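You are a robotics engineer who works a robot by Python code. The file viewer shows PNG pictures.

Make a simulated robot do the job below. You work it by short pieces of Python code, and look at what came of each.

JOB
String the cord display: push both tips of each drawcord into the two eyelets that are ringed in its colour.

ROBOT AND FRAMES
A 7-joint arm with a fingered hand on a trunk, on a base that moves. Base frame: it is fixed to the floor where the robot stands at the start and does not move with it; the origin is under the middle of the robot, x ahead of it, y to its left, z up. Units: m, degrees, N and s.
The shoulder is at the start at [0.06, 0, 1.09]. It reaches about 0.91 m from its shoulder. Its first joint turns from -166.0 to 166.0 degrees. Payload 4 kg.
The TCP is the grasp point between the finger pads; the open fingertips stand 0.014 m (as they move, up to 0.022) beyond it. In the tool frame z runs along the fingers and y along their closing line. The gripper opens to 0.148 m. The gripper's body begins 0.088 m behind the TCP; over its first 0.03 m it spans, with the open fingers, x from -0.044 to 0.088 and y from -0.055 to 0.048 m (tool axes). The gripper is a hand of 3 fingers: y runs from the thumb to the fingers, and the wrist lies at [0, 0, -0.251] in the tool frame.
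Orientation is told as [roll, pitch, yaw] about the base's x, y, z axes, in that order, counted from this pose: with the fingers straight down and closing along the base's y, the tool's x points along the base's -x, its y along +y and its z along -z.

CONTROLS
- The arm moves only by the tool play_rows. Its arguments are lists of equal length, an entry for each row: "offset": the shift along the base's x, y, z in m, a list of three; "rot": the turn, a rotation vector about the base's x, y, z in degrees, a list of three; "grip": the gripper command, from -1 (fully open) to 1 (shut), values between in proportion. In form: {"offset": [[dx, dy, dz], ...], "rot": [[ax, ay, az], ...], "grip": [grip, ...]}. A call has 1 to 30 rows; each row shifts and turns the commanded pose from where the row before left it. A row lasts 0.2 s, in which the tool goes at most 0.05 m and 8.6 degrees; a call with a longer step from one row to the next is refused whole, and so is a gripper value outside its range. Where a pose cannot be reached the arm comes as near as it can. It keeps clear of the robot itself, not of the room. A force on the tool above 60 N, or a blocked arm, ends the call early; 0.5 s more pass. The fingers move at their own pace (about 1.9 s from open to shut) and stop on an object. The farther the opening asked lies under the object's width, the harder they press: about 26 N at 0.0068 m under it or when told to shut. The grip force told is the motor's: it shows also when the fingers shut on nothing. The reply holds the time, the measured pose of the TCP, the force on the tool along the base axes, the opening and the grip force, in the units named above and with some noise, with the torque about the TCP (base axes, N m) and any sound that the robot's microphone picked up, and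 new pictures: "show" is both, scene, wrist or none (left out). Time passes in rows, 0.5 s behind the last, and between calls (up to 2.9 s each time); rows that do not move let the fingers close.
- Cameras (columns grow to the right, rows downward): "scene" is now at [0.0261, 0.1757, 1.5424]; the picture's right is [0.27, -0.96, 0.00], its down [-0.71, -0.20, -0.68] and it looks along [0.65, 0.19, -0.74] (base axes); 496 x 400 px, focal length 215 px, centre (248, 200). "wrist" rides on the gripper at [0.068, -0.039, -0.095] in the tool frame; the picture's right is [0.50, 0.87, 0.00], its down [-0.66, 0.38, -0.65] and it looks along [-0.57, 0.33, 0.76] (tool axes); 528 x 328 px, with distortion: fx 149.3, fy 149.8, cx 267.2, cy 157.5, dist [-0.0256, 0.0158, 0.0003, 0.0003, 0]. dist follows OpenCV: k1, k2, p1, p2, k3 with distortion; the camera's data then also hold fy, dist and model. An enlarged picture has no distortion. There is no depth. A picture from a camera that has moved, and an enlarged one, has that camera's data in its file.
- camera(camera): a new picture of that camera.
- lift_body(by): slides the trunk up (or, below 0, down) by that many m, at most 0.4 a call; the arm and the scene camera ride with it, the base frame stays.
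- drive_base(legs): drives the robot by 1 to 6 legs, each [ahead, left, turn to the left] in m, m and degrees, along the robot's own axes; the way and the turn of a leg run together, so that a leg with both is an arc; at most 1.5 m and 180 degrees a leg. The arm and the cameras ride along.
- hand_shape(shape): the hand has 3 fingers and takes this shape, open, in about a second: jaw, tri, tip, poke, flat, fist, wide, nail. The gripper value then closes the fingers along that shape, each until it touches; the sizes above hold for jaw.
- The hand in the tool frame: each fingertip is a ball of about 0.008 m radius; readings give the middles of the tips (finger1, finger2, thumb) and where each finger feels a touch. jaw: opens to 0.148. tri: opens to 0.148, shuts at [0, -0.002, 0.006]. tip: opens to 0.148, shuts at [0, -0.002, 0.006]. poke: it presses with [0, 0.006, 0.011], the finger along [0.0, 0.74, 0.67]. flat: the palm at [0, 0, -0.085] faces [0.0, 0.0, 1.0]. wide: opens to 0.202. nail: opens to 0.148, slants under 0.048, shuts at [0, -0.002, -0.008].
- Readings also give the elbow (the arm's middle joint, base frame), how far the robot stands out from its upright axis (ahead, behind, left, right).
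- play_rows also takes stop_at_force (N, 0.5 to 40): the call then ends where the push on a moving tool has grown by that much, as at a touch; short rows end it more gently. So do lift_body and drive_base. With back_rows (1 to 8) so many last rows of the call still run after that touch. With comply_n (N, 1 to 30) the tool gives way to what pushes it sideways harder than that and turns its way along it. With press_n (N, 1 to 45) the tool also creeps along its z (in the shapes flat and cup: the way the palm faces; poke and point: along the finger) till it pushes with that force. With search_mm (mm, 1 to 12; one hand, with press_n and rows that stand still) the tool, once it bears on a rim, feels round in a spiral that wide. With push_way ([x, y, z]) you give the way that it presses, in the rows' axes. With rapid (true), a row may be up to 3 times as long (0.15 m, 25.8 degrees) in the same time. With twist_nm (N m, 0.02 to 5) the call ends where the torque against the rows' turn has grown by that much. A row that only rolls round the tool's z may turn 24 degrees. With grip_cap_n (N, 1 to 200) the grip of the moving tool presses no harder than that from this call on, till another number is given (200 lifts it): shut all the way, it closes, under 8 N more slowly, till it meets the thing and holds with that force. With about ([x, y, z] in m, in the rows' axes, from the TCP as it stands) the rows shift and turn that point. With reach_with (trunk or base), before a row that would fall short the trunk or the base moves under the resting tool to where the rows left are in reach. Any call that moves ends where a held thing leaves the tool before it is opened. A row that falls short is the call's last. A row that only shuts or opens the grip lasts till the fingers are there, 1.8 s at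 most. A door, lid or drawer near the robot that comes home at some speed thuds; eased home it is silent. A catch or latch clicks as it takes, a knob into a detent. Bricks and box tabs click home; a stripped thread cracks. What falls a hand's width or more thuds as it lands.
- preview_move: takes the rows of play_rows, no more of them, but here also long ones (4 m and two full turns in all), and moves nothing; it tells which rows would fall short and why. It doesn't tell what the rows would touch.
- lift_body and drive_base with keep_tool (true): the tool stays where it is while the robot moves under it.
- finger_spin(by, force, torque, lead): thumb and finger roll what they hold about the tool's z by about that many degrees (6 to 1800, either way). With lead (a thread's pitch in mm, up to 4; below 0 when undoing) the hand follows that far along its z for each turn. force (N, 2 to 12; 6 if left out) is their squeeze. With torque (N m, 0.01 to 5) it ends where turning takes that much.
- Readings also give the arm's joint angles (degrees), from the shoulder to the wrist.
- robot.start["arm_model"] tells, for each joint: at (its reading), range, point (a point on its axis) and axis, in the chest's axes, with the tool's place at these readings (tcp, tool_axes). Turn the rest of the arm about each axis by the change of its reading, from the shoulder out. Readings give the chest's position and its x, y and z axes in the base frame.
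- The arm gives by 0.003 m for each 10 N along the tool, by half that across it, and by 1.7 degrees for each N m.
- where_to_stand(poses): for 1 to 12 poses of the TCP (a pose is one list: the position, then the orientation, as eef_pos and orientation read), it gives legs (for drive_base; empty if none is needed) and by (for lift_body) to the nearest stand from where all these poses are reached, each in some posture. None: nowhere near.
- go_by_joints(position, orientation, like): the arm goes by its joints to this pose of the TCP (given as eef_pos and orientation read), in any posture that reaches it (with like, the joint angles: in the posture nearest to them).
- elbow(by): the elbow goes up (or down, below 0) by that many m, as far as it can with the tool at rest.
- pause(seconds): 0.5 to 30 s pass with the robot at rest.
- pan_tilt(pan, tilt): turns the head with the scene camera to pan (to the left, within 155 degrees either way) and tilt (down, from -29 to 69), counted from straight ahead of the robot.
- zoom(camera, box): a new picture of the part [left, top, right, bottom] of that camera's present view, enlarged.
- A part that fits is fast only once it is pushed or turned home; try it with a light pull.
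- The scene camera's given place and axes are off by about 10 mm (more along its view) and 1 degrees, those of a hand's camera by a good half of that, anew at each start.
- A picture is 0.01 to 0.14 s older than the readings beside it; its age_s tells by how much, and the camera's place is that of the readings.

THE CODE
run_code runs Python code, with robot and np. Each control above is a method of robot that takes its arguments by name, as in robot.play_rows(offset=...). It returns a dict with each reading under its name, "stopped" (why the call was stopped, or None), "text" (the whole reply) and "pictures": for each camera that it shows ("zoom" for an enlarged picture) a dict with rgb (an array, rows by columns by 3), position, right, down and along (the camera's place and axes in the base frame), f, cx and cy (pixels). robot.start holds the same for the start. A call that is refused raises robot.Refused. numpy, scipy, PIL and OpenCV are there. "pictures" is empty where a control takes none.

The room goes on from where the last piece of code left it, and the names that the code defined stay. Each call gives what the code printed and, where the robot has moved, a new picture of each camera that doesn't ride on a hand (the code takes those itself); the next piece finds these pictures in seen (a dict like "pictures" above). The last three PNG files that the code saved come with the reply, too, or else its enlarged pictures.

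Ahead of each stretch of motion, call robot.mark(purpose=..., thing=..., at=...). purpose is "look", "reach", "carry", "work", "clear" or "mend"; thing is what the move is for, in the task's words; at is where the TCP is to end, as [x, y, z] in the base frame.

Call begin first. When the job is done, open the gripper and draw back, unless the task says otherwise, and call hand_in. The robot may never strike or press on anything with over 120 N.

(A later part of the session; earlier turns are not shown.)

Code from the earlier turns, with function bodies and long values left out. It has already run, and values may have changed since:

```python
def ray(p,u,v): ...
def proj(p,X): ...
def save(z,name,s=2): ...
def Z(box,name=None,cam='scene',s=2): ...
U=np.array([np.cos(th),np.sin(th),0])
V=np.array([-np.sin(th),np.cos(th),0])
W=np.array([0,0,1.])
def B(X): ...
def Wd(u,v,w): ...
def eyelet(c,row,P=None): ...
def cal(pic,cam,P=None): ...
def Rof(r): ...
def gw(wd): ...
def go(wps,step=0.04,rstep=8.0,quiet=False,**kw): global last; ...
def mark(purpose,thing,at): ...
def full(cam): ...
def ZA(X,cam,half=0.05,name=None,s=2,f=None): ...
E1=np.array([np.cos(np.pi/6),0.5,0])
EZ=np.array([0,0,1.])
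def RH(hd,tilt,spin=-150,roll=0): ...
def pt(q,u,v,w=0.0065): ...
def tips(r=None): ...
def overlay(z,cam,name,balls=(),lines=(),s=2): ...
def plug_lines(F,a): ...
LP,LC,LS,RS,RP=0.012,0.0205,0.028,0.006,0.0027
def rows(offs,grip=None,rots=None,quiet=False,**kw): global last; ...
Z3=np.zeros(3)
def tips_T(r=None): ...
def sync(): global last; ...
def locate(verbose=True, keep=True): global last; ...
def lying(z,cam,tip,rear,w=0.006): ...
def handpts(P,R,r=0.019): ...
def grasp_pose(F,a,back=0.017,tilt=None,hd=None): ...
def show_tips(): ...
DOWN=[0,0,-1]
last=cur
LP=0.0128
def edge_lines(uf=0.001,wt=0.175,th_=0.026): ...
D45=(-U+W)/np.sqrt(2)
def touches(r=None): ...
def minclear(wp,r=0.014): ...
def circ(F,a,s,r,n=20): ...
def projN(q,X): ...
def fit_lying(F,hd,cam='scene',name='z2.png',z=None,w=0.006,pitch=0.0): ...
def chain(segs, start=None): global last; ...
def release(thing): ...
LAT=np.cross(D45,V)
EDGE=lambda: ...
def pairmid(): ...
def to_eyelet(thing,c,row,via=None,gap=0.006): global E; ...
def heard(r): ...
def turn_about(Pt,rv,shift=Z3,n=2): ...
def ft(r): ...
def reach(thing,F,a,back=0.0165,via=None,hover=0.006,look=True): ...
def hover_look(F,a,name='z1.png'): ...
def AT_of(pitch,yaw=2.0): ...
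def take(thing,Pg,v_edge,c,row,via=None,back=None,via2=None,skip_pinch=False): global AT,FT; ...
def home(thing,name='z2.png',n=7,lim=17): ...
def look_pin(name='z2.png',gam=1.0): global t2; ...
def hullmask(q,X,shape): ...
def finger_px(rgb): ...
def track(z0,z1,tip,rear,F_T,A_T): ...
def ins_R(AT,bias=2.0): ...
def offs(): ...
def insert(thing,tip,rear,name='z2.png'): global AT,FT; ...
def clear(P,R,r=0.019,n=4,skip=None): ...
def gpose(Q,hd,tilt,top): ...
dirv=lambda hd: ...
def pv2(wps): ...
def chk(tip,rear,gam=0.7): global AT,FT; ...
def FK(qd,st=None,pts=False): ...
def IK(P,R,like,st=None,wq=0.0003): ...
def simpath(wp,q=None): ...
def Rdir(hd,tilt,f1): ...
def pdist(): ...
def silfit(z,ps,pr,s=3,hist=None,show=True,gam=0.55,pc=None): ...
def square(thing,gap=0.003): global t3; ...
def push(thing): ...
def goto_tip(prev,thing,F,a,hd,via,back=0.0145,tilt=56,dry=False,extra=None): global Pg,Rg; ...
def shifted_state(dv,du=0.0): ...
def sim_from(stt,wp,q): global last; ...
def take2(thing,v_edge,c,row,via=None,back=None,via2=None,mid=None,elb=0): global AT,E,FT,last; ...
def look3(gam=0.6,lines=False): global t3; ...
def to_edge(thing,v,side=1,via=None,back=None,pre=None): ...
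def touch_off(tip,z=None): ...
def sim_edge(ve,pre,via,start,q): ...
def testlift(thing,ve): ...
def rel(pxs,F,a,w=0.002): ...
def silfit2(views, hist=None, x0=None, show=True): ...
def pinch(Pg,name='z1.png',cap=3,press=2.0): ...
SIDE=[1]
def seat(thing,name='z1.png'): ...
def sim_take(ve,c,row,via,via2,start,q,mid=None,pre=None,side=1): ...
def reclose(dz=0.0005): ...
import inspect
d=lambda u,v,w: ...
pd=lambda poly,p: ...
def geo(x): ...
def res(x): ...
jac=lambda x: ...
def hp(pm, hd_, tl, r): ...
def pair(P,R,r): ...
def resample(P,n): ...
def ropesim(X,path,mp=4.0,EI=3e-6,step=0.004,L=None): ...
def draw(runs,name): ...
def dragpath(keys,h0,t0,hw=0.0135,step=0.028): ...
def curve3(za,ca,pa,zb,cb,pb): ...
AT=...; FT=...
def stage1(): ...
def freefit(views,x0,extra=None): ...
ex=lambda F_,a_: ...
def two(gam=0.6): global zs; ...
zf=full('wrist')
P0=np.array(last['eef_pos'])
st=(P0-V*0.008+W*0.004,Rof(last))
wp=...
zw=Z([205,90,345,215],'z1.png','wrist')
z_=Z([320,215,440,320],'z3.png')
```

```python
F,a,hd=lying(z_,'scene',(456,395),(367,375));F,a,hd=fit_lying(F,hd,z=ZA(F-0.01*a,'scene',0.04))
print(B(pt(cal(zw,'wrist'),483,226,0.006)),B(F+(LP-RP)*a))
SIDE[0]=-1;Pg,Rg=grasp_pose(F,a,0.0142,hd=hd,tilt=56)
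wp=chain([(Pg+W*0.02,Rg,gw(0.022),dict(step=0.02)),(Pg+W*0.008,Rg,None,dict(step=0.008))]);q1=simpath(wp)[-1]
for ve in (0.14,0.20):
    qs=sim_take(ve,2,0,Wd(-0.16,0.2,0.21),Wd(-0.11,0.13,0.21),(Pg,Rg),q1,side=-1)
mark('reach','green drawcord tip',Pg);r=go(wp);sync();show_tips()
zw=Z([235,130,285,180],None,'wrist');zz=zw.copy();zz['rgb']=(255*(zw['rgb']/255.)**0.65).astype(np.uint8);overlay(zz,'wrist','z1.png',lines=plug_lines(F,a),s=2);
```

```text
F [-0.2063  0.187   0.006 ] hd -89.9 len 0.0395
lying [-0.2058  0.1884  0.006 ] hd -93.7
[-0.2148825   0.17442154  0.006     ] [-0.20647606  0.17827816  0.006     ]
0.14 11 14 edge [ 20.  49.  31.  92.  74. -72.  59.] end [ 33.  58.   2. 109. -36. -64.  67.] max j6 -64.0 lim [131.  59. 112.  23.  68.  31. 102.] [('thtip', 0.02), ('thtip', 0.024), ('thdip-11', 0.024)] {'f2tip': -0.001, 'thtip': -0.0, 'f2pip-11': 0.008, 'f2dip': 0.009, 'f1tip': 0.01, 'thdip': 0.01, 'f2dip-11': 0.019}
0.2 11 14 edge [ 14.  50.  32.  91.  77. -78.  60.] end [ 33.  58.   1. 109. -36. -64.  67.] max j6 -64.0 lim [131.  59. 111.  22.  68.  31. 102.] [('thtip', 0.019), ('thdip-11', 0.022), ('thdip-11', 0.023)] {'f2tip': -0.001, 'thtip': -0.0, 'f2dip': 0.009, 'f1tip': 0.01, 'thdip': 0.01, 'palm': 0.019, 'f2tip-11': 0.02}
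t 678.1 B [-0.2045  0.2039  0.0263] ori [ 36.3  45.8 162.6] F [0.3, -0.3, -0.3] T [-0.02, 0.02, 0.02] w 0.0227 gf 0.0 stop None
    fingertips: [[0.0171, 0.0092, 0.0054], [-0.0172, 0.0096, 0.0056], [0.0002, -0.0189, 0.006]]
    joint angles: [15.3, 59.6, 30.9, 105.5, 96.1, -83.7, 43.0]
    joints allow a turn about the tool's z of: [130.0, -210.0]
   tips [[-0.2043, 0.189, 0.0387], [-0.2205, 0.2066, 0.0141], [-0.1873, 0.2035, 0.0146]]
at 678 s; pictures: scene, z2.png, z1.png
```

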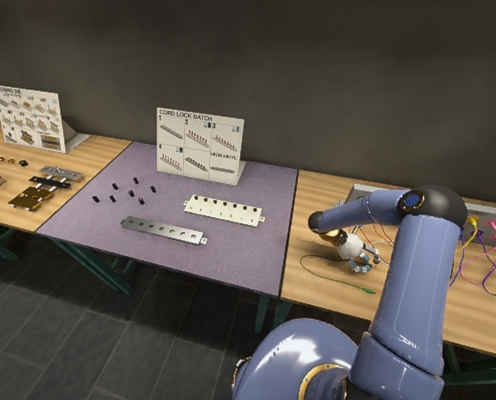

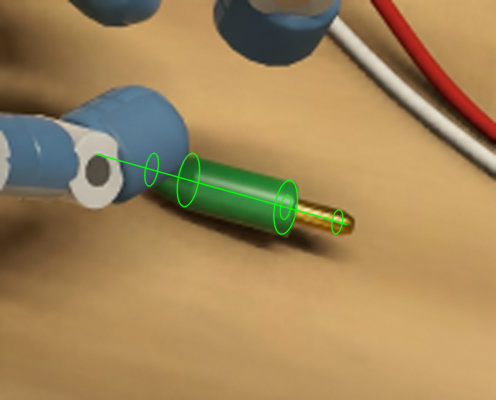

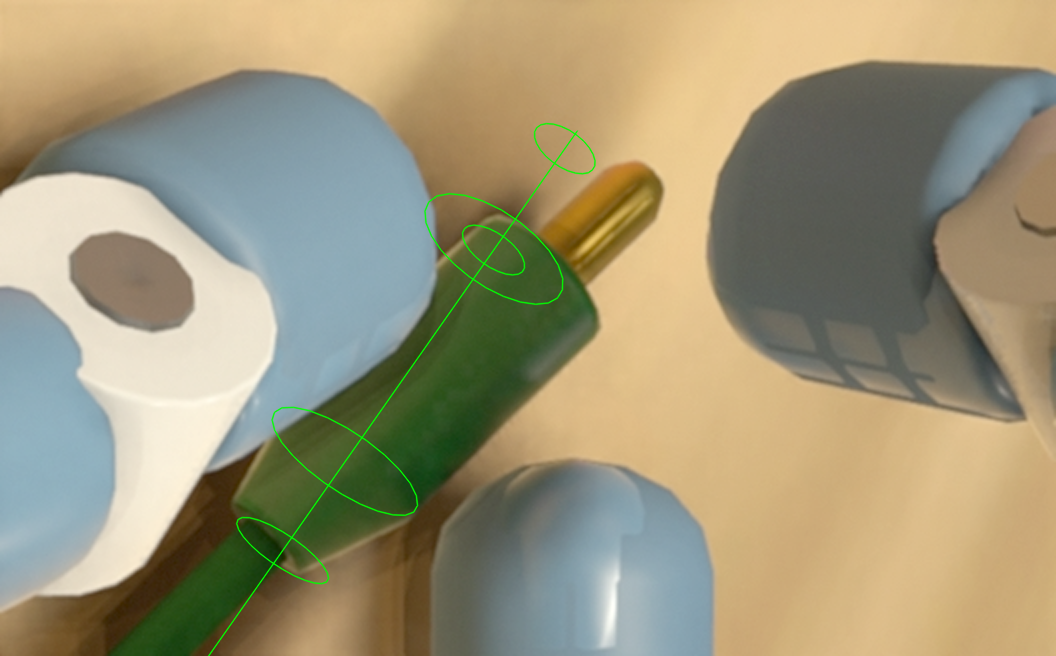

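```python
zs=ZA(F-0.01*a,'scene',0.04);save(zs,'z2.png',2)
def tri_(za,ca,pa,zb,cb,pb):
    o,d_=ray(cal(za,ca),pa[0]/2,pa[1]/2);o2,d2=ray(cal(zb,cb),pb[0]/2,pb[1]/2);n=np.cross(d_,d2)
    t=np.cross(o2-o,d2)@n/(n@n);return o+t*d_,abs((o2-o)@n)/np.linalg.norm(n)
X_,e_=tri_(zw,'wrist',(633,192),z_,'scene',(456,395));print(B(X_),e_)
q=cal(zw,'wrist')
for w_ in (0.004,0.005,0.006): Rr_=pt(q,268,540,w_);print(B(Rr_),np.linalg.norm(X_-Rr_),np.degrees(np.arctan2((X_-Rr_)@V,(X_-Rr_)@U)),np.degrees(np.arcsin((X_-Rr_)[2]/np.linalg.norm(X_-Rr_))))
```

```text
[-0.20966009  0.17933042  0.01208784] 0.0006126700801896869
[-0.20386084  0.21605109  0.004     ] 0.03804539768074157 -98.9745276351586 12.2738172717621
[-0.20317616  0.21637145  0.005     ] 0.03826639266049329 -99.92886721645615 10.674167825709716
[-0.20249148  0.21669181  0.006     ] 0.0385269276693472 -100.86145252333178 9.091707097539702
at 678 s; pictures: z2.png
```

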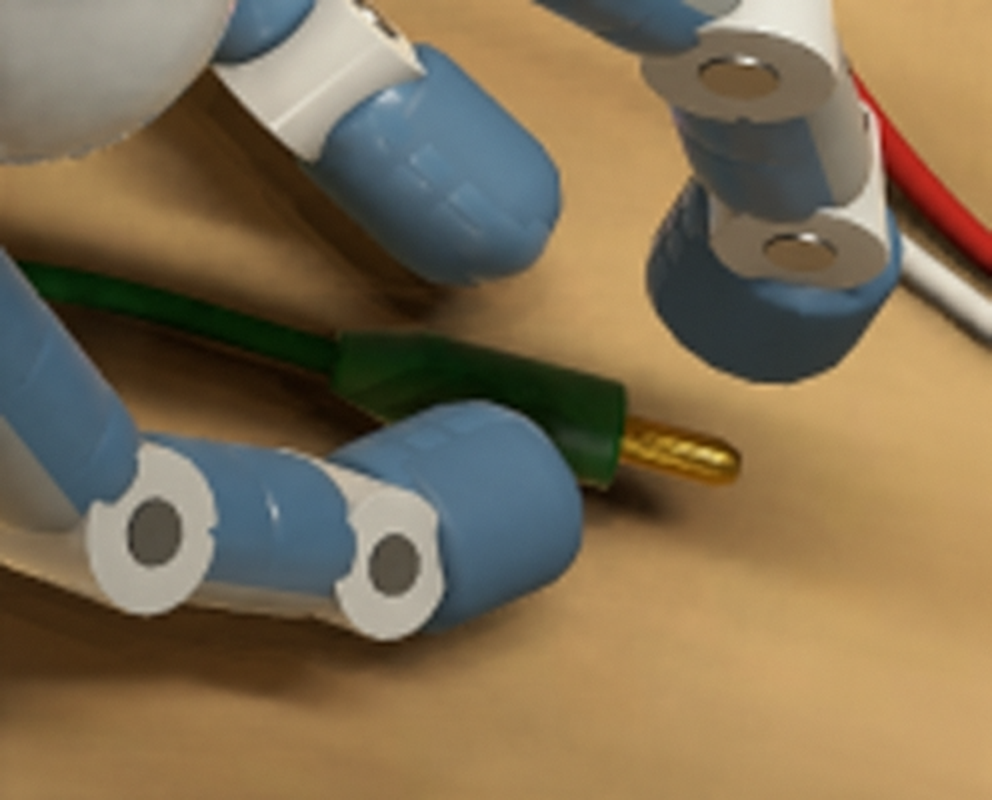

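```python
Rr_=pt(q,268,540,0.0045);a3=(X_-Rr_)/np.linalg.norm(X_-Rr_);F=X_-(LP-RP)*a3;hd=-99.3;a=dirv(hd)
Pg,Rg=grasp_pose(F,a,0.0138,hd=hd,tilt=56);print(B(Pg)-B(last['eef_pos']))
r=go([(Pg+W*0.006,Rg,None)],quiet=True)
print(pinch(Pg,press=2.4));print(touches(),tips_T())
```

```text
[-0.00193226 -0.00101515 -0.00650224]
t 1.9 f0 0.2 pinch dist 0.0247 h 0.01 [True, True] top touch False gf 3.2 w 0.0092 Fz -0.4 None
   tips [[-0.2046, 0.1948, 0.0231], [-0.2175, 0.2032, 0.0093], [-0.193, 0.2, 0.009]]
True
[None, array([-0.0096,  0.0025,  0.0071]), array([-0.0041, -0.0083,  0.0069])] [[ 0.0084  0.0033  0.0037]
 [-0.0116  0.008   0.0062]
 [ 0.0002 -0.0137  0.0059]]
at 681 s; pictures: scene, z1.png
```

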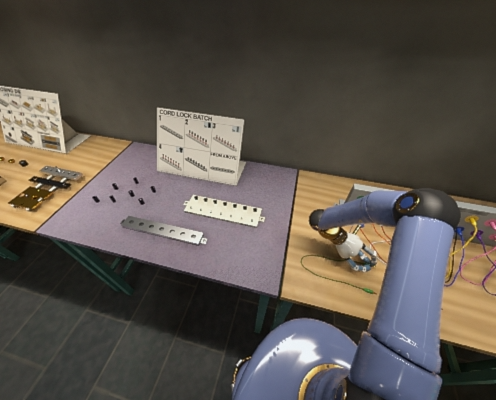

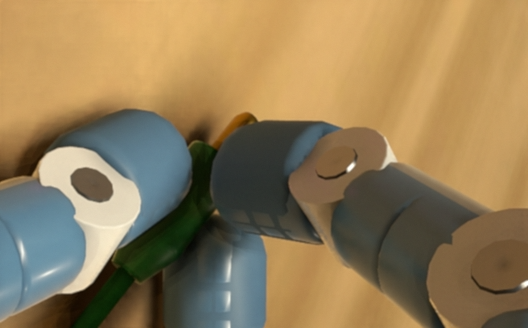

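```python
def cage():
    T=tips_T()[:,:2];m=[]
    A_=2*(T[1:]-T[0]);c=np.linalg.solve(A_,(T[1:]**2).sum(1)-(T[0]**2).sum())
    for i,j in((0,1),(1,2),(2,0)):
        e=T[j]-T[i];n=np.array([-e[1],e[0]])/np.linalg.norm(e);m.append(round(float((c-T[i])@n)*1000,1))
    print('cage centre',(c*1000).round(1),'r',round(np.linalg.norm(T[0]-c)*1000,1),'margins f1f2,f2th,thf1',m);return m
def take3(thing,ve,via,back,pre=None):
    global FT,AT
    wp,Pe=to_edge(thing,ve,side=SIDE[0],via=via,back=back,pre=pre);r=go(wp+[(None,None,None)],rstep=8.5,grip_cap_n=2.2,quiet=True);print('at edge',r['t'],r['joint angles'],r['stopped'])
    if r['stopped']: return False
    ok=seat(thing);FT=np.array([0.004,0.001,0.0197]);AT=AT_of(72);cage();print(tips_T());return ok
SIDE[0]=-1;print(take3('green drawcord tip',0.20,Wd(-0.17,0.21,0.20),-a*0.005))
```

```text
at edge 683.9 [13.3, 49.7, 31.1, 90.2, 78.9, -77.2, 59.8] None
edge lat,up -0.0021 0.0192 dist 0.0242
touch lat,up -0.0002 0.0077 F 5.3
pressed lat,up -0.0007 -0.0023 F [-3.3, -0.7, 4.6] None
seated [False, False, False] 3.4 None
cage centre [ 7.3 -3.6] r 10.3 margins f1f2,f2th,thf1 [7.8, 8.6, -2.8]
[[ 0.0103  0.0062  0.0039]
 [-0.002   0.0008  0.0047]
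 [-0.0004 -0.0105  0.0056]]
False
at 688 s; pictures: scene, z1.png
```

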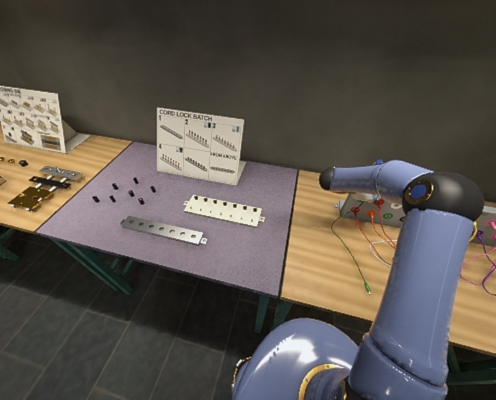

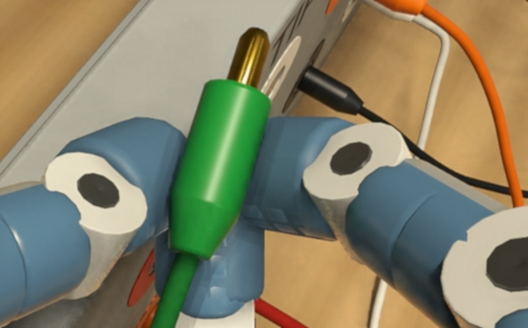

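```python
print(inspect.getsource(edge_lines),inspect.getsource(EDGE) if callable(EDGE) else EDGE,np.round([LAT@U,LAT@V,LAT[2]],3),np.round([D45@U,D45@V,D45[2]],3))
bs=[]
for i in range(5): sync();b=pairmid()-EDGE();bs.append((b@LAT,b@D45))
print(np.round(np.array(bs)*1000,1).tolist())
zw=Z([205,85,345,215],None,'wrist');zz=zw.copy();zz['rgb']=(255*(zw['rgb']/255.)**0.8).astype(np.uint8)
L=[np.array([Wd(u,v,w) for v in np.linspace(-0.1,0.26,30)]) for u,w in((0.001,0.170),(0.029,0.170))]
overlay(zz,'wrist','z2.png',lines=L,s=2);print([(B(t)*1000).round(1) for t in tips()])
zs=ZA(np.array(last['eef_pos']),'scene',0.06,'z1.png')
```

```text
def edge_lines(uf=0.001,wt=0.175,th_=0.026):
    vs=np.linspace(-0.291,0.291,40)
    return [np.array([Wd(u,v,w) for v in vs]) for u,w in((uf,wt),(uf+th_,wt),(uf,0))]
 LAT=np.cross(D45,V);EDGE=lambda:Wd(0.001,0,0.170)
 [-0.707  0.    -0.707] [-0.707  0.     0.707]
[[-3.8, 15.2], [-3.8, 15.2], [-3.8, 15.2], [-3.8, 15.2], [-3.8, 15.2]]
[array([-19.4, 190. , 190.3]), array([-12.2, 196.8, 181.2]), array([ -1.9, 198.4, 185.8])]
at 689 s; pictures: z2.png, z1.png
```

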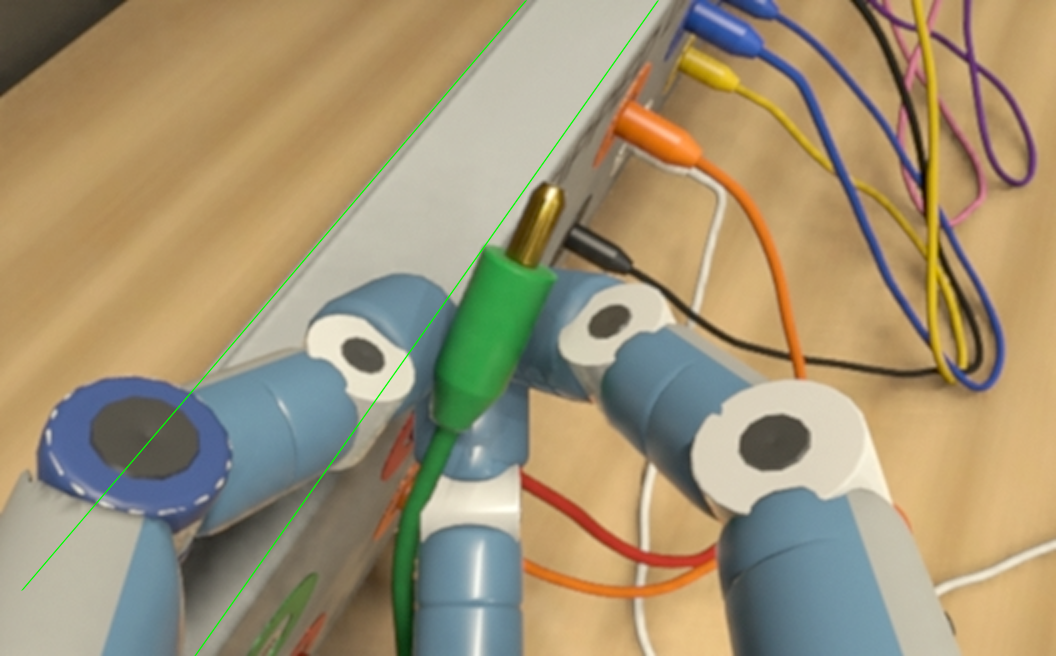

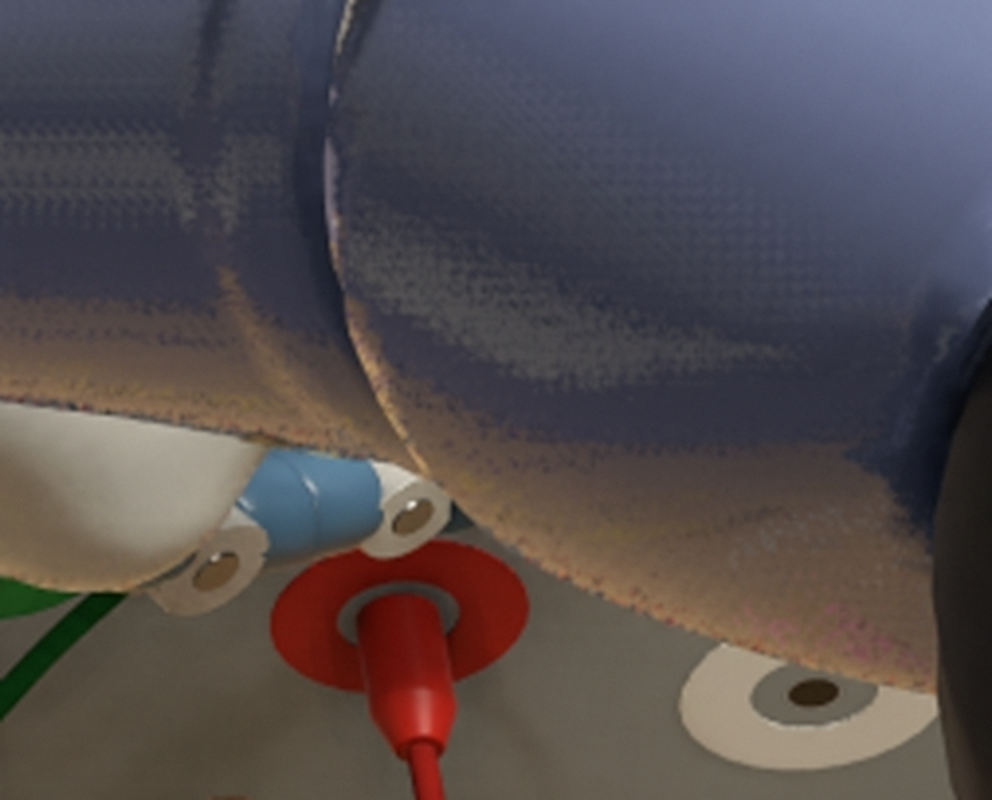

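```python
zw=Z([255,85,330,140],None,'wrist');zz=zw.copy();zz['rgb']=(255*(zw['rgb']/255.)**0.9).astype(np.uint8)
overlay(zz,'wrist','z2.png',lines=L+plug_lines(eyelet(3,1),U)[:3]+plug_lines(eyelet(4,1),U)[:3],s=2)
zw2=Z([195,160,285,225],None,'wrist');zz=zw2.copy();zz['rgb']=(255*(zw2['rgb']/255.)**0.7).astype(np.uint8);overlay(zz,'wrist','z1.png',lines=L+[circ(eyelet(0,1),U,0,0.019,40)],s=2)
print(B(cal(zw,'wrist')['position']))
try: locate(keep=False)
except Exception as e: print(e)
sync();
```

```text
[-0.02502562  0.25173379  0.29917229]
locate [] shift [0. 0. 0.] [0. 0. 0.] rms None
at 689 s; pictures: z2.png, z1.png
```

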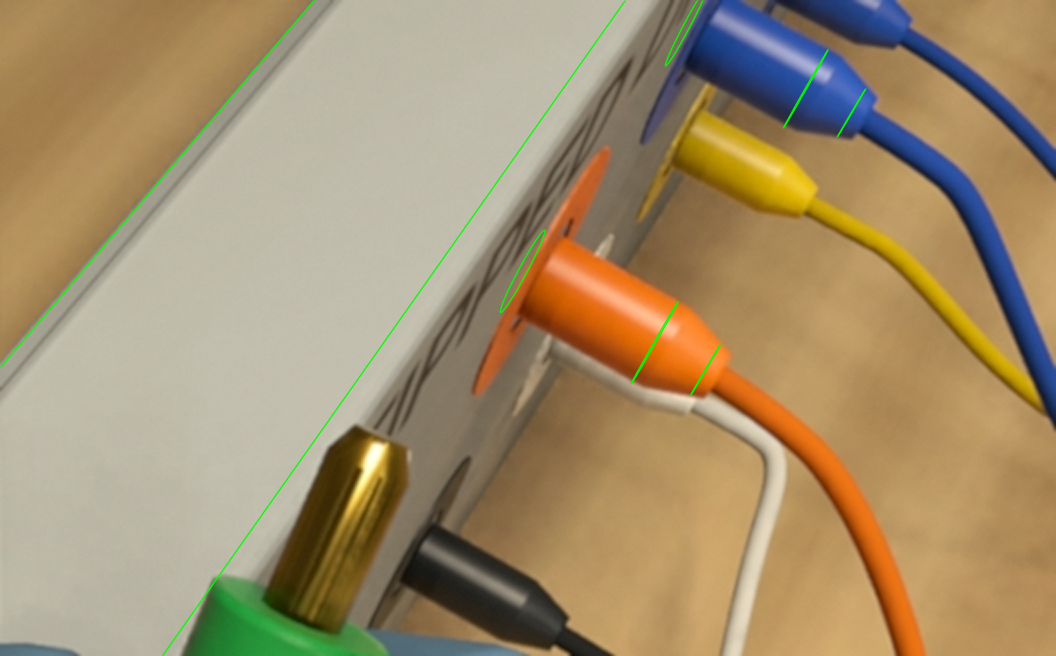

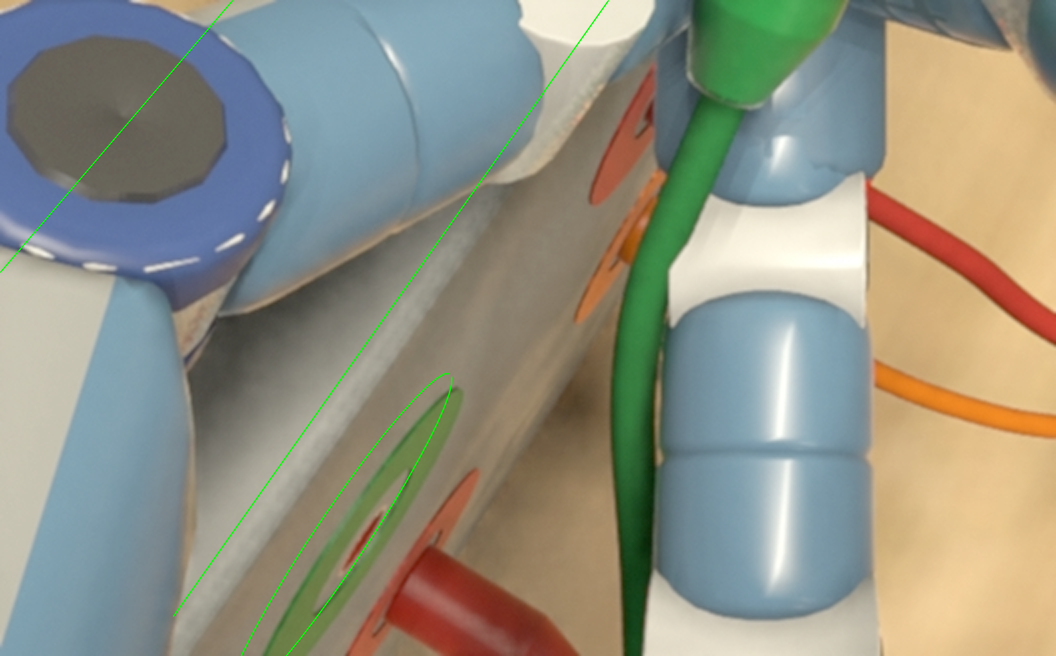

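```python
sync();P0=np.array(last['eef_pos']);Rt=Rof(last);Ereal=EDGE()-U*0.0028
b=P0+Rt@(-0.5*0.0135*E1+0.0062*EZ)-Ereal;lat,up=b@LAT,b@D45;print(lat,up)
dv=-LAT*(lat-0.0005)-D45*(up-0.0012);mark('mend','green drawcord tip',P0+dv)
d1=dv+D45*0.0045
r=rows([d1*0.2,d1*0.3,d1*0.3,d1*0.2,-D45*0.002,-D45*0.0025,Z3,Z3,Z3],[1.0]*4+[gw(0.019)]*3+[gw(0.012)]*2,grip_cap_n=4)
sync();zw=Z([225,100,325,200],None,'wrist');zz=zw.copy();zz['rgb']=(255*(zw['rgb']/255.)**0.8).astype(np.uint8);save(zz,'z2.png',2)
```

```text
-0.002217134559053577 0.009959450260695687
t 691.5 B [-0.0108  0.2016  0.1782] ori [-38.7  59.1 103.2] F [0.4, -0.2, 0.5] T [-0.04, 0.0, 0.03] w 0.0135 gf 0.0 stop None
    mean force: [-0.02, -0.34, 0.06]
    fingertips: [[0.01, 0.006, 0.0058], [-0.0098, 0.0062, 0.0053], [-0.0002, -0.0143, 0.0048]]
    joint angles: [12.5, 51.6, 30.1, 89.1, 78.1, -76.9, 60.8]
    joints allow a turn about the tool's z of: [110.0, -230.0]
at 692 s; pictures: scene, z2.png
```

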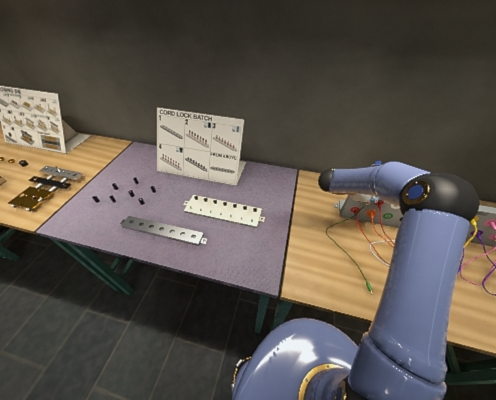

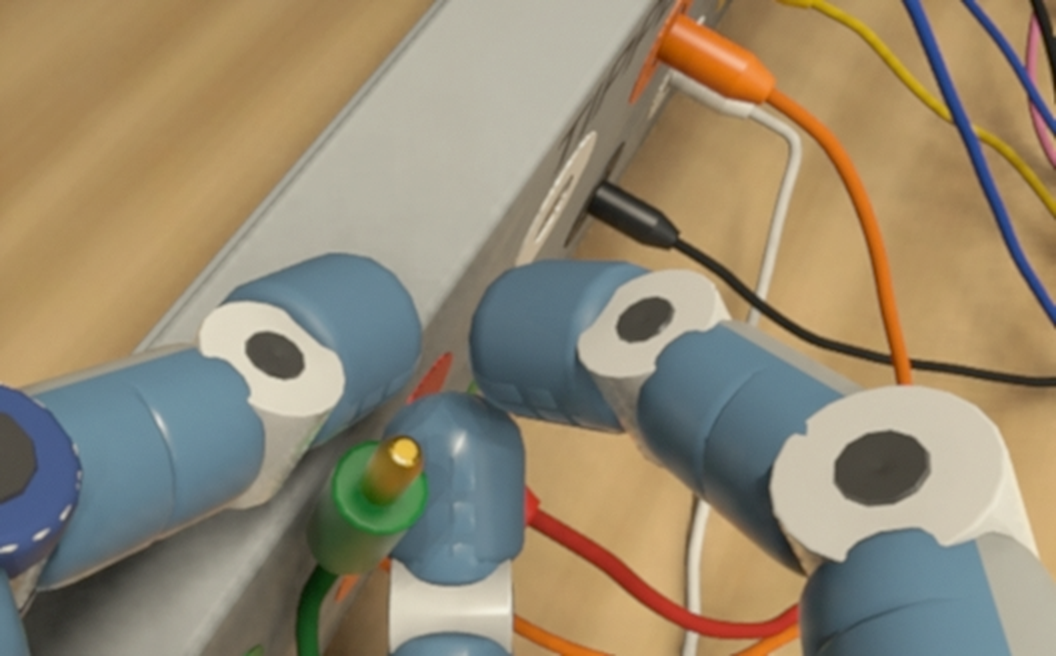

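```python
print(last['text'])
zw=Z([225,150,285,210],None,'wrist');zz=zw.copy();zz['rgb']=(255*(zw['rgb']/255.)**0.7).astype(np.uint8);save(zz,'z2.png',2)
zs=ZA(np.array(last['eef_pos'])-W*0.03+V*0.02,'scene',0.08,'z1.png');zf=Z([120,100,400,328],'z3.png','wrist')
print([(B(t)*1000).round(1) for t in tips()],{k:(B(X)*1000).round().tolist() for k,(X,r_) in handpts(np.array(last['eef_pos']),Rof(last),0.012).items()})
```

```text
t: 691.5
eef_pos: [0.6052, 0.6557, 0.9782]
orientation: [-38.7, 59.1, 103.2]
wrist_force: [0.4, -0.2, 0.5]
mean force: [-0.02, -0.34, 0.06]
torque: [-0.04, 0.0, 0.03]
grip_width: 0.0135
grip_force: 0.0
shape: tip
fingertips: [[0.01, 0.006, 0.0058], [-0.0098, 0.0062, 0.0053], [-0.0002, -0.0143, 0.0048]]
joint angles: [12.5, 51.6, 30.1, 89.1, 78.1, -76.9, 60.8]
elbow: [0.2684, 0.5666, 1.2737]
joints allow a turn about the tool's z of: [110.0, -230.0]
trunk travel left (down, up): [-0.522, 0.068]
robot x, y, heading: [-0.0489, 0.4319, 29.6]
stands out: [0.721, 0.337, 0.341, 0.309]
chest position: [-0.0515, 0.4361, 1.0864]
chest axes: [[0.8694, 0.4942, -0.0001], [-0.4942, 0.8694, -0.0001], [0.0001, 0.0001, 1.0]]
head pan, tilt: [15.9, 47.4]
[array([-15.2, 189.9, 181.8]), array([-12.5, 200. , 165. ]), array([  4.4, 201.3, 180. ])] {'f1tip': [-16.0, 189.0, 183.0], 'f1dip': [-31.0, 195.0, 198.0], 'f1pip': [-51.0, 213.0, 218.0], 'f2tip': [-12.0, 200.0, 163.0], 'f2dip': [-24.0, 218.0, 157.0], 'f2pip': [-40.0, 248.0, 157.0], 'thtip': [4.0, 200.0, 179.0], 'thdip': [11.0, 218.0, 191.0], 'thpip': [10.0, 247.0, 207.0], 'cam': [-25.0, 263.0, 293.0], 'palm': [-54.0, 292.0, 221.0], 'wrist': [-109.0, 409.0, 278.0]}
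at 693 s; pictures: z2.png, z1.png, z3.png
```

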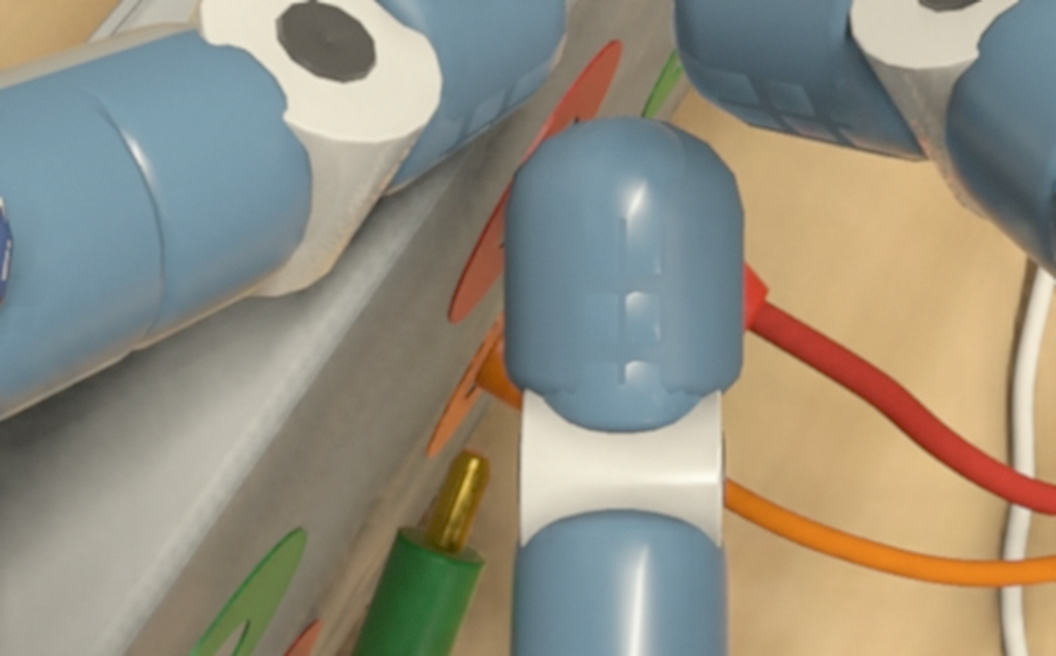

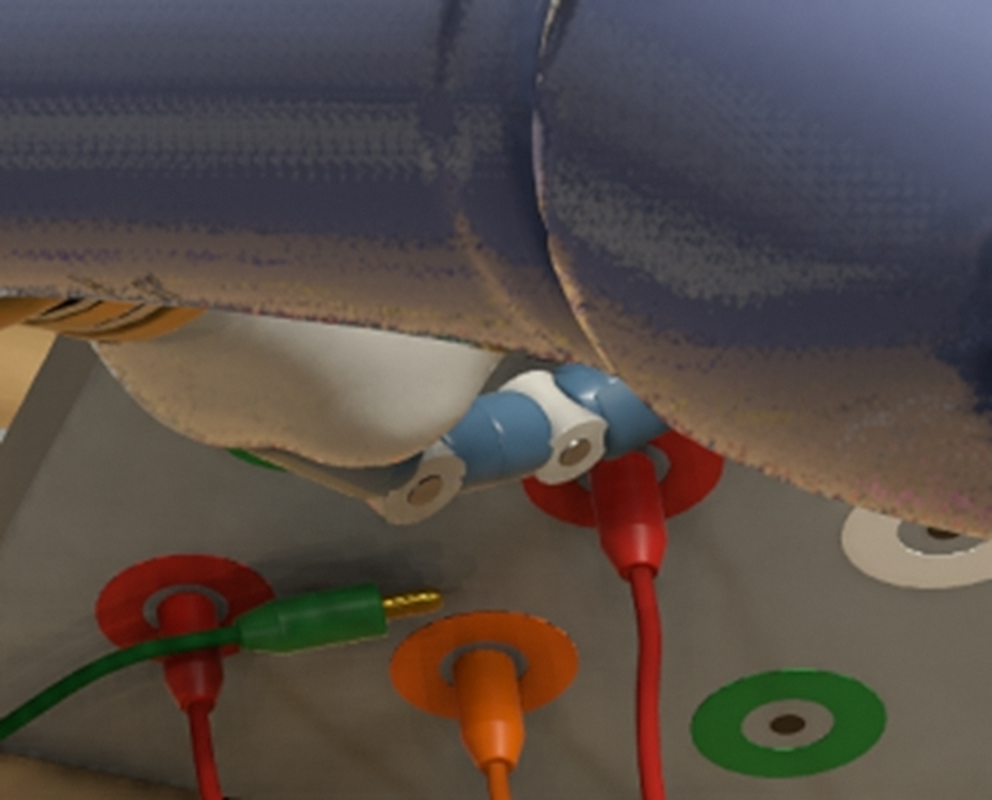

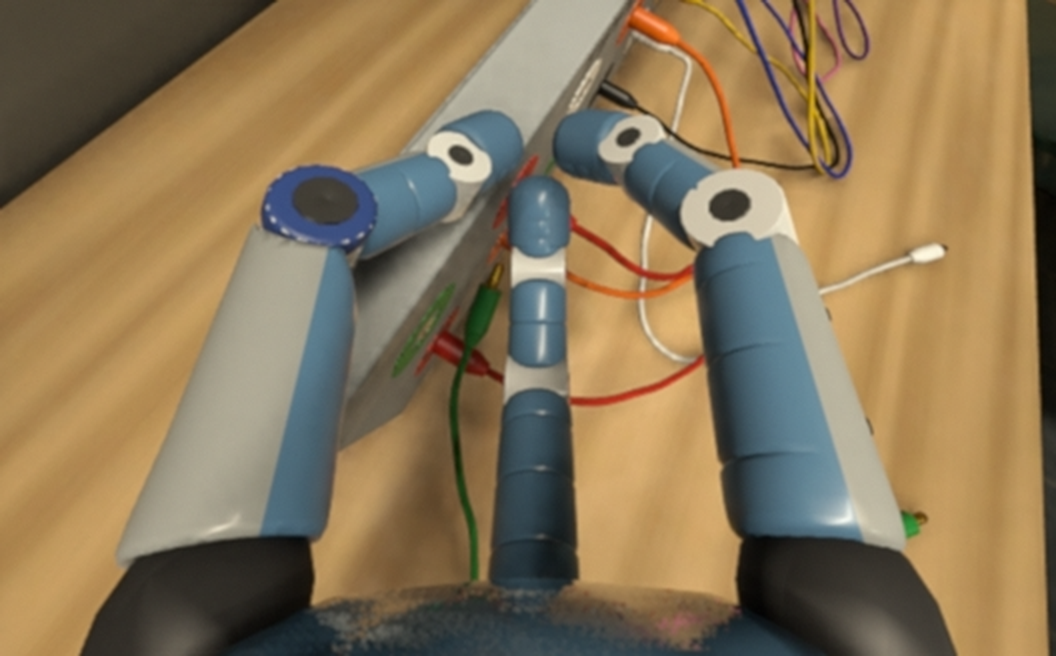

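```python
from scipy.ndimage import map_coordinates,gaussian_filter1d
def edge_u(v0,v1,verbose=True):
    # u of the bright top's front boundary, seen by the wrist camera
    f=full('wrist');q=cal(f,'wrist');px=np.array([proj(q,Wd(u,v,0.169)) for u in(-0.012,0.012) for v in(v0,v1)]);lo,hi=px.min(0)-3,px.max(0)+3
    z=Z([float(lo[0]),float(lo[1]),float(hi[0]),float(hi[1])],None,'wrist');q=cal(z,'wrist');g=z['rgb'].astype(float).mean(2);us=np.arange(-0.009,0.009,0.0002)
    prof=np.median([map_coordinates(g,(projN(q,np.array([Wd(u,v,0.169) for u in us]))-0.5).T[::-1],order=1,mode='nearest') for v in np.linspace(v0,v1,25)],0)
    dg=np.gradient(gaussian_filter1d(prof,2));i=np.argmax(dg)
    if verbose: print('edge u',round(us[i],4),'step',round(dg[i],1),prof[::8].round())
    return us[i],z
u_,z=edge_u(0.10,0.15)
overlay(z,'wrist','z2.png',lines=[np.array([Wd(u_,v,0.169) for v in(0.1,0.15)]),circ(eyelet(2,1),U,0,0.019,40)],s=2)
zw=Z([255,85,330,140],None,'wrist');overlay(zw,'wrist','z1.png',lines=plug_lines(eyelet(3,1)+U*u_,U)[:3]+[circ(eyelet(3,1)+U*u_,U,0,0.019,40)],s=2)
z_=Z([295,190,415,305],'z3.png')
```

```text
edge u -0.001 step 10.3 [102. 108. 112. 113.  98. 130. 189. 187. 186. 186. 186. 186.]
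at 693 s; pictures: z2.png, z1.png, z3.png
```

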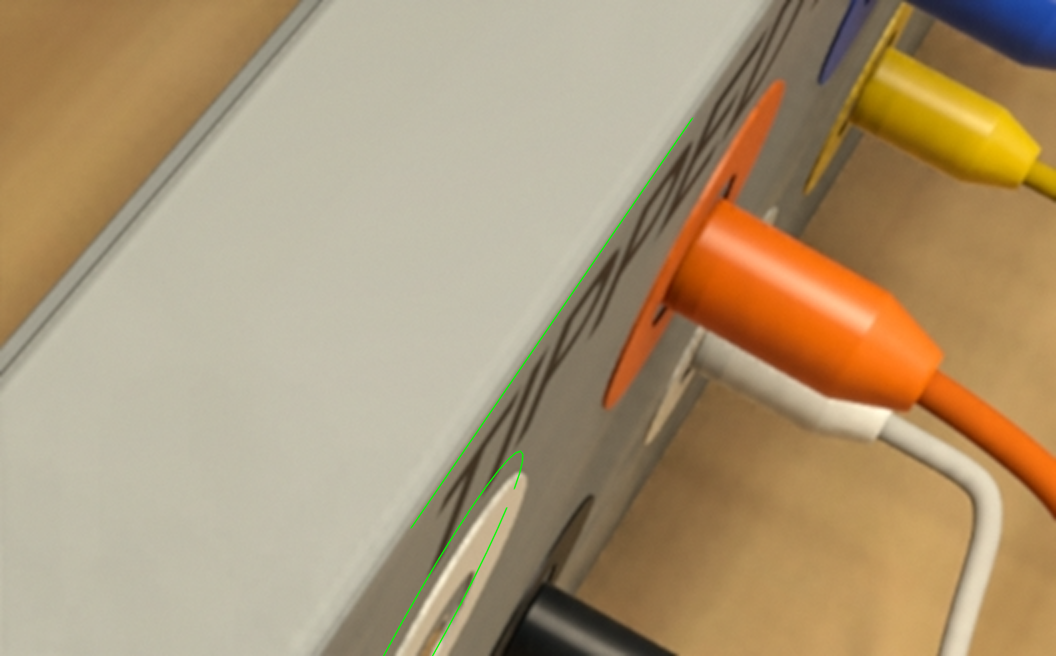

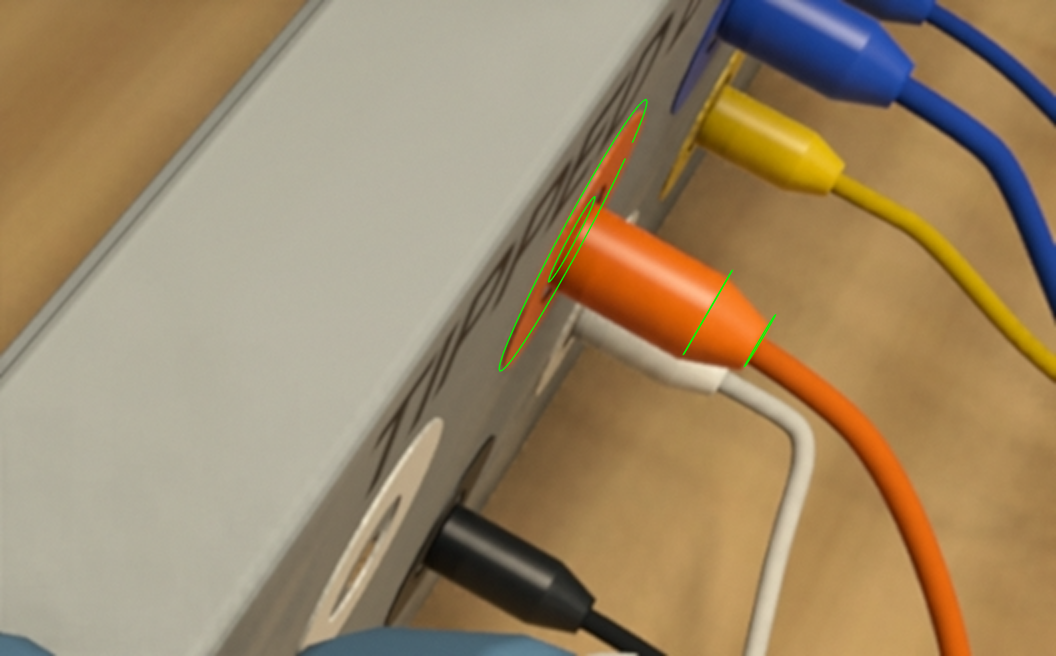

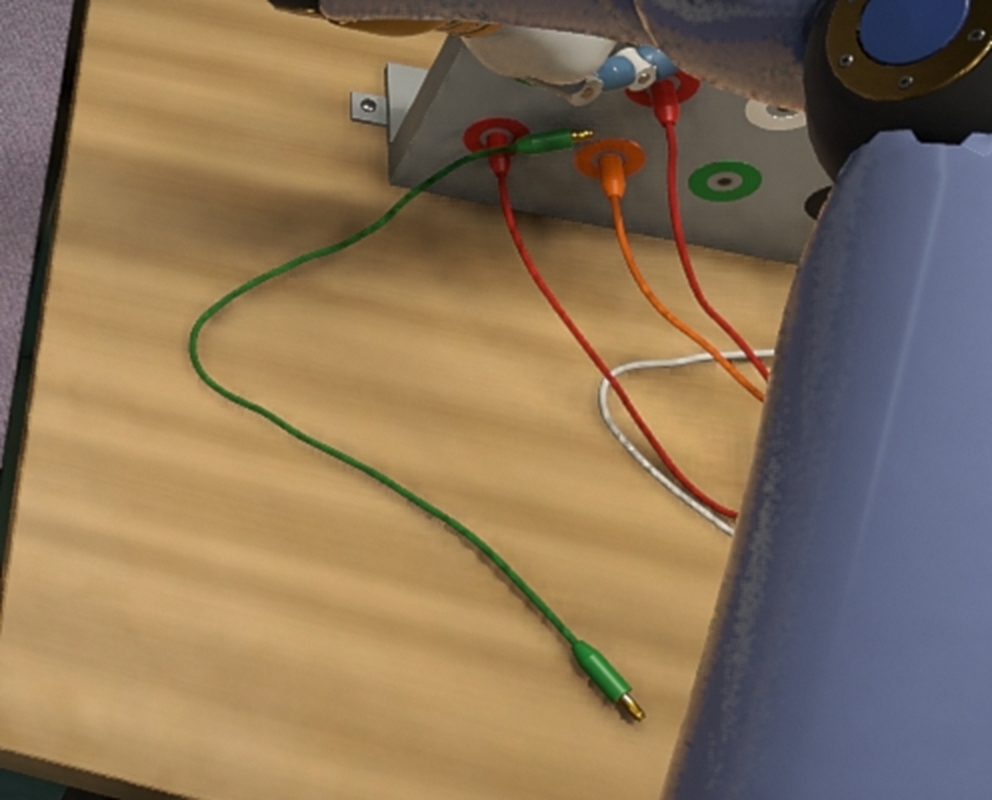

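```python
q=cal(z_,'scene')
GC=np.array([B(pt(q,x,y,0.002)) for x,y in [(330,250),(260,280),(210,312),(193,345),(205,378),(255,408),(340,455),(450,522),(530,595),(578,645)]]);print(GC[:,:2].round(3).tolist())
F1_,a1_,h1_=lying(z_,'scene',(638,713),(580,647))
ctr=GC[3,:2]+np.array([0.004,-0.036]);print(ctr,np.linalg.norm(resample(GC,80)[0]-ctr,axis=1).min())
P0=np.array(last['eef_pos']);Pa,Ra_=hp(Wd(*ctr,0.02),-62,40,0.014)
wp=[(P0+D45*0.012,None,None)]+chain([(Pa,Ra_,gw(0.012),dict(via=Wd(-0.14,0.30,0.22),step=0.04))],start=(P0+D45*0.012,Rof(last)))
Pc,_=hp(Wd(-0.285,0.425,0.009),-62,40,0.014);wq=chain([(Pa-W*0.011,Ra_,None,{}),(Pc,Ra_,None,{})],start=(Pa,Ra_))
qs=simpath(wp+wq);t_=pv2(wp+wq);print(len(wp),t_,qs[len(wp)-1],qs[-1],qs[:,5].max(),sorted(minclear(wp[1:],0.014),key=lambda x:x[1])[:2])
if t_.startswith('every') and qs[:,5].max()<-20:
    mark('mend','green drawcord',Pa-W*0.011);r=go(wp,rstep=8.5)
    r=rows([-W*0.006],quiet=True);r=rows([-W*0.0015]*4,stop_at_force=1.8,quiet=True);print(r['stopped'],r['wrist_force']);sync();show_tips()
    zw=Z([185,100,365,290],'z1.png','wrist')
```

```text
[[-0.06, 0.326], [-0.092, 0.366], [-0.122, 0.393], [-0.147, 0.401], [-0.167, 0.394], [-0.179, 0.366], [-0.196, 0.321], [-0.221, 0.266], [-0.251, 0.23], [-0.271, 0.209]]
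F [-0.2928  0.1935  0.006 ] hd -138.4 len 0.0349
[-0.14298695  0.36518421] 0.03288620345499416
10 every row is in reach [  9.  54.  40. 109.  91. -69.  28.] [ -1.  53.  45. 128.  94. -74.  52.] -69.0 [('thtip', 0.026), ('thdip', 0.043)]
t 695.9 B [-0.1407  0.3628  0.0285] ori [  22.9   33.8 -174.1] F [-1.1, 0.5, -0.1] T [0.04, 0.0, 0.02] w 0.0116 gf 0.1 stop None
    fingertips: [[0.0122, 0.0077, 0.0056], [-0.0113, 0.0071, 0.0063], [-0.0005, -0.0146, 0.0063]]
    joint angles: [8.9, 54.5, 39.6, 108.6, 90.6, -69.1, 27.3]
    joints allow a turn about the tool's z of: [140.0, -200.0]
stopped in row 4: the force on the tool changed by as much as was asked; the commanded pose now lies on the row's line, as far along as the tool got [0.3, -0.2, 1.2]
   tips [[-0.1361, 0.3495, 0.0229], [-0.1532, 0.3578, 0.0091], [-0.1331, 0.3691, 0.0094]]
at 698 s; pictures: scene, z1.png
```

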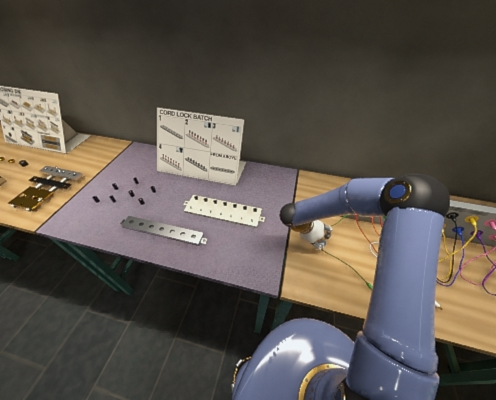

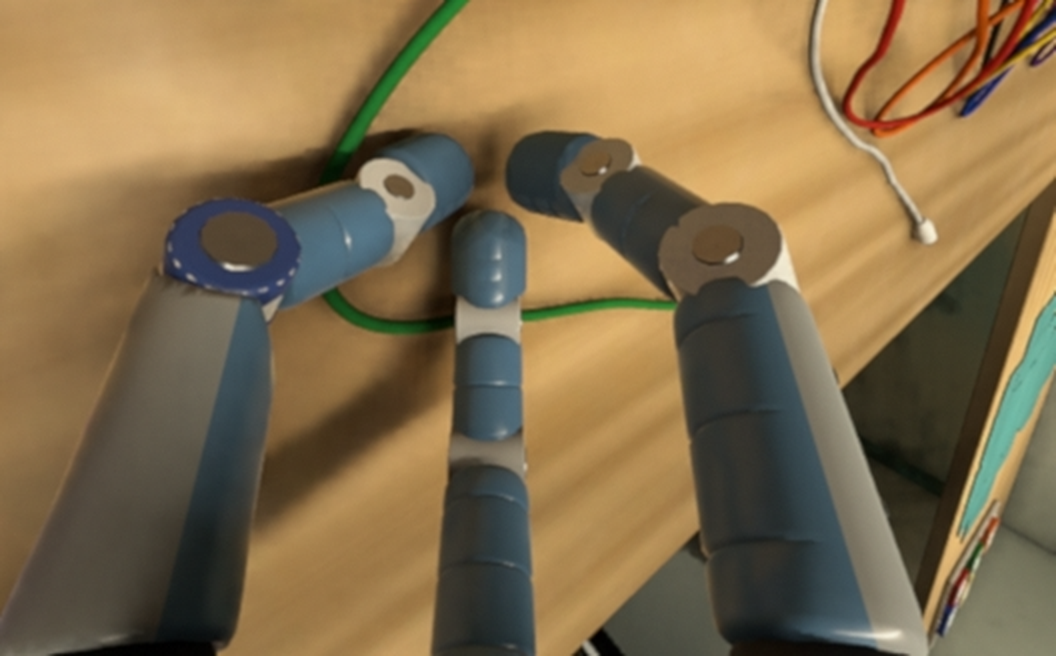

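```python
pth,_=resample(np.array([(-0.143,0.364),(-0.155,0.395),(-0.185,0.423),(-0.23,0.438),(-0.275,0.443)]),10)
dl=[U*x[0]+V*x[1] for x in np.diff(pth,axis=0)];mark('mend','green drawcord',np.array(last['eef_pos'])+np.sum(dl,0))
r=rows(dl,press_n=1.0,push_way=DOWN);sync();show_tips()
zw=Z([0,0,528,328],'z1.png','wrist');z_=Z([285,195,425,315],'z3.png')
```

```text
t 700.4 B [-0.2744  0.4423  0.0185] ori [  22.5   33.9 -174.2] F [-0.1, -0.3, 0.6] T [-0.04, 0.02, 0.04] w 0.0108 gf 0.1 stop None
    fingertips: [[0.0122, 0.0077, 0.0056], [-0.0113, 0.0071, 0.0063], [-0.0002, -0.0134, 0.0056]]
    joint angles: [-3.8, 52.5, 43.4, 124.8, 96.3, -73.9, 50.5]
    joints allow a turn about the tool's z of: [120.0, -220.0]
   tips [[-0.2693, 0.4273, 0.0231], [-0.2864, 0.4355, 0.0092], [-0.2663, 0.4473, 0.0094]]
at 700 s; pictures: scene, z1.png, z3.png
```

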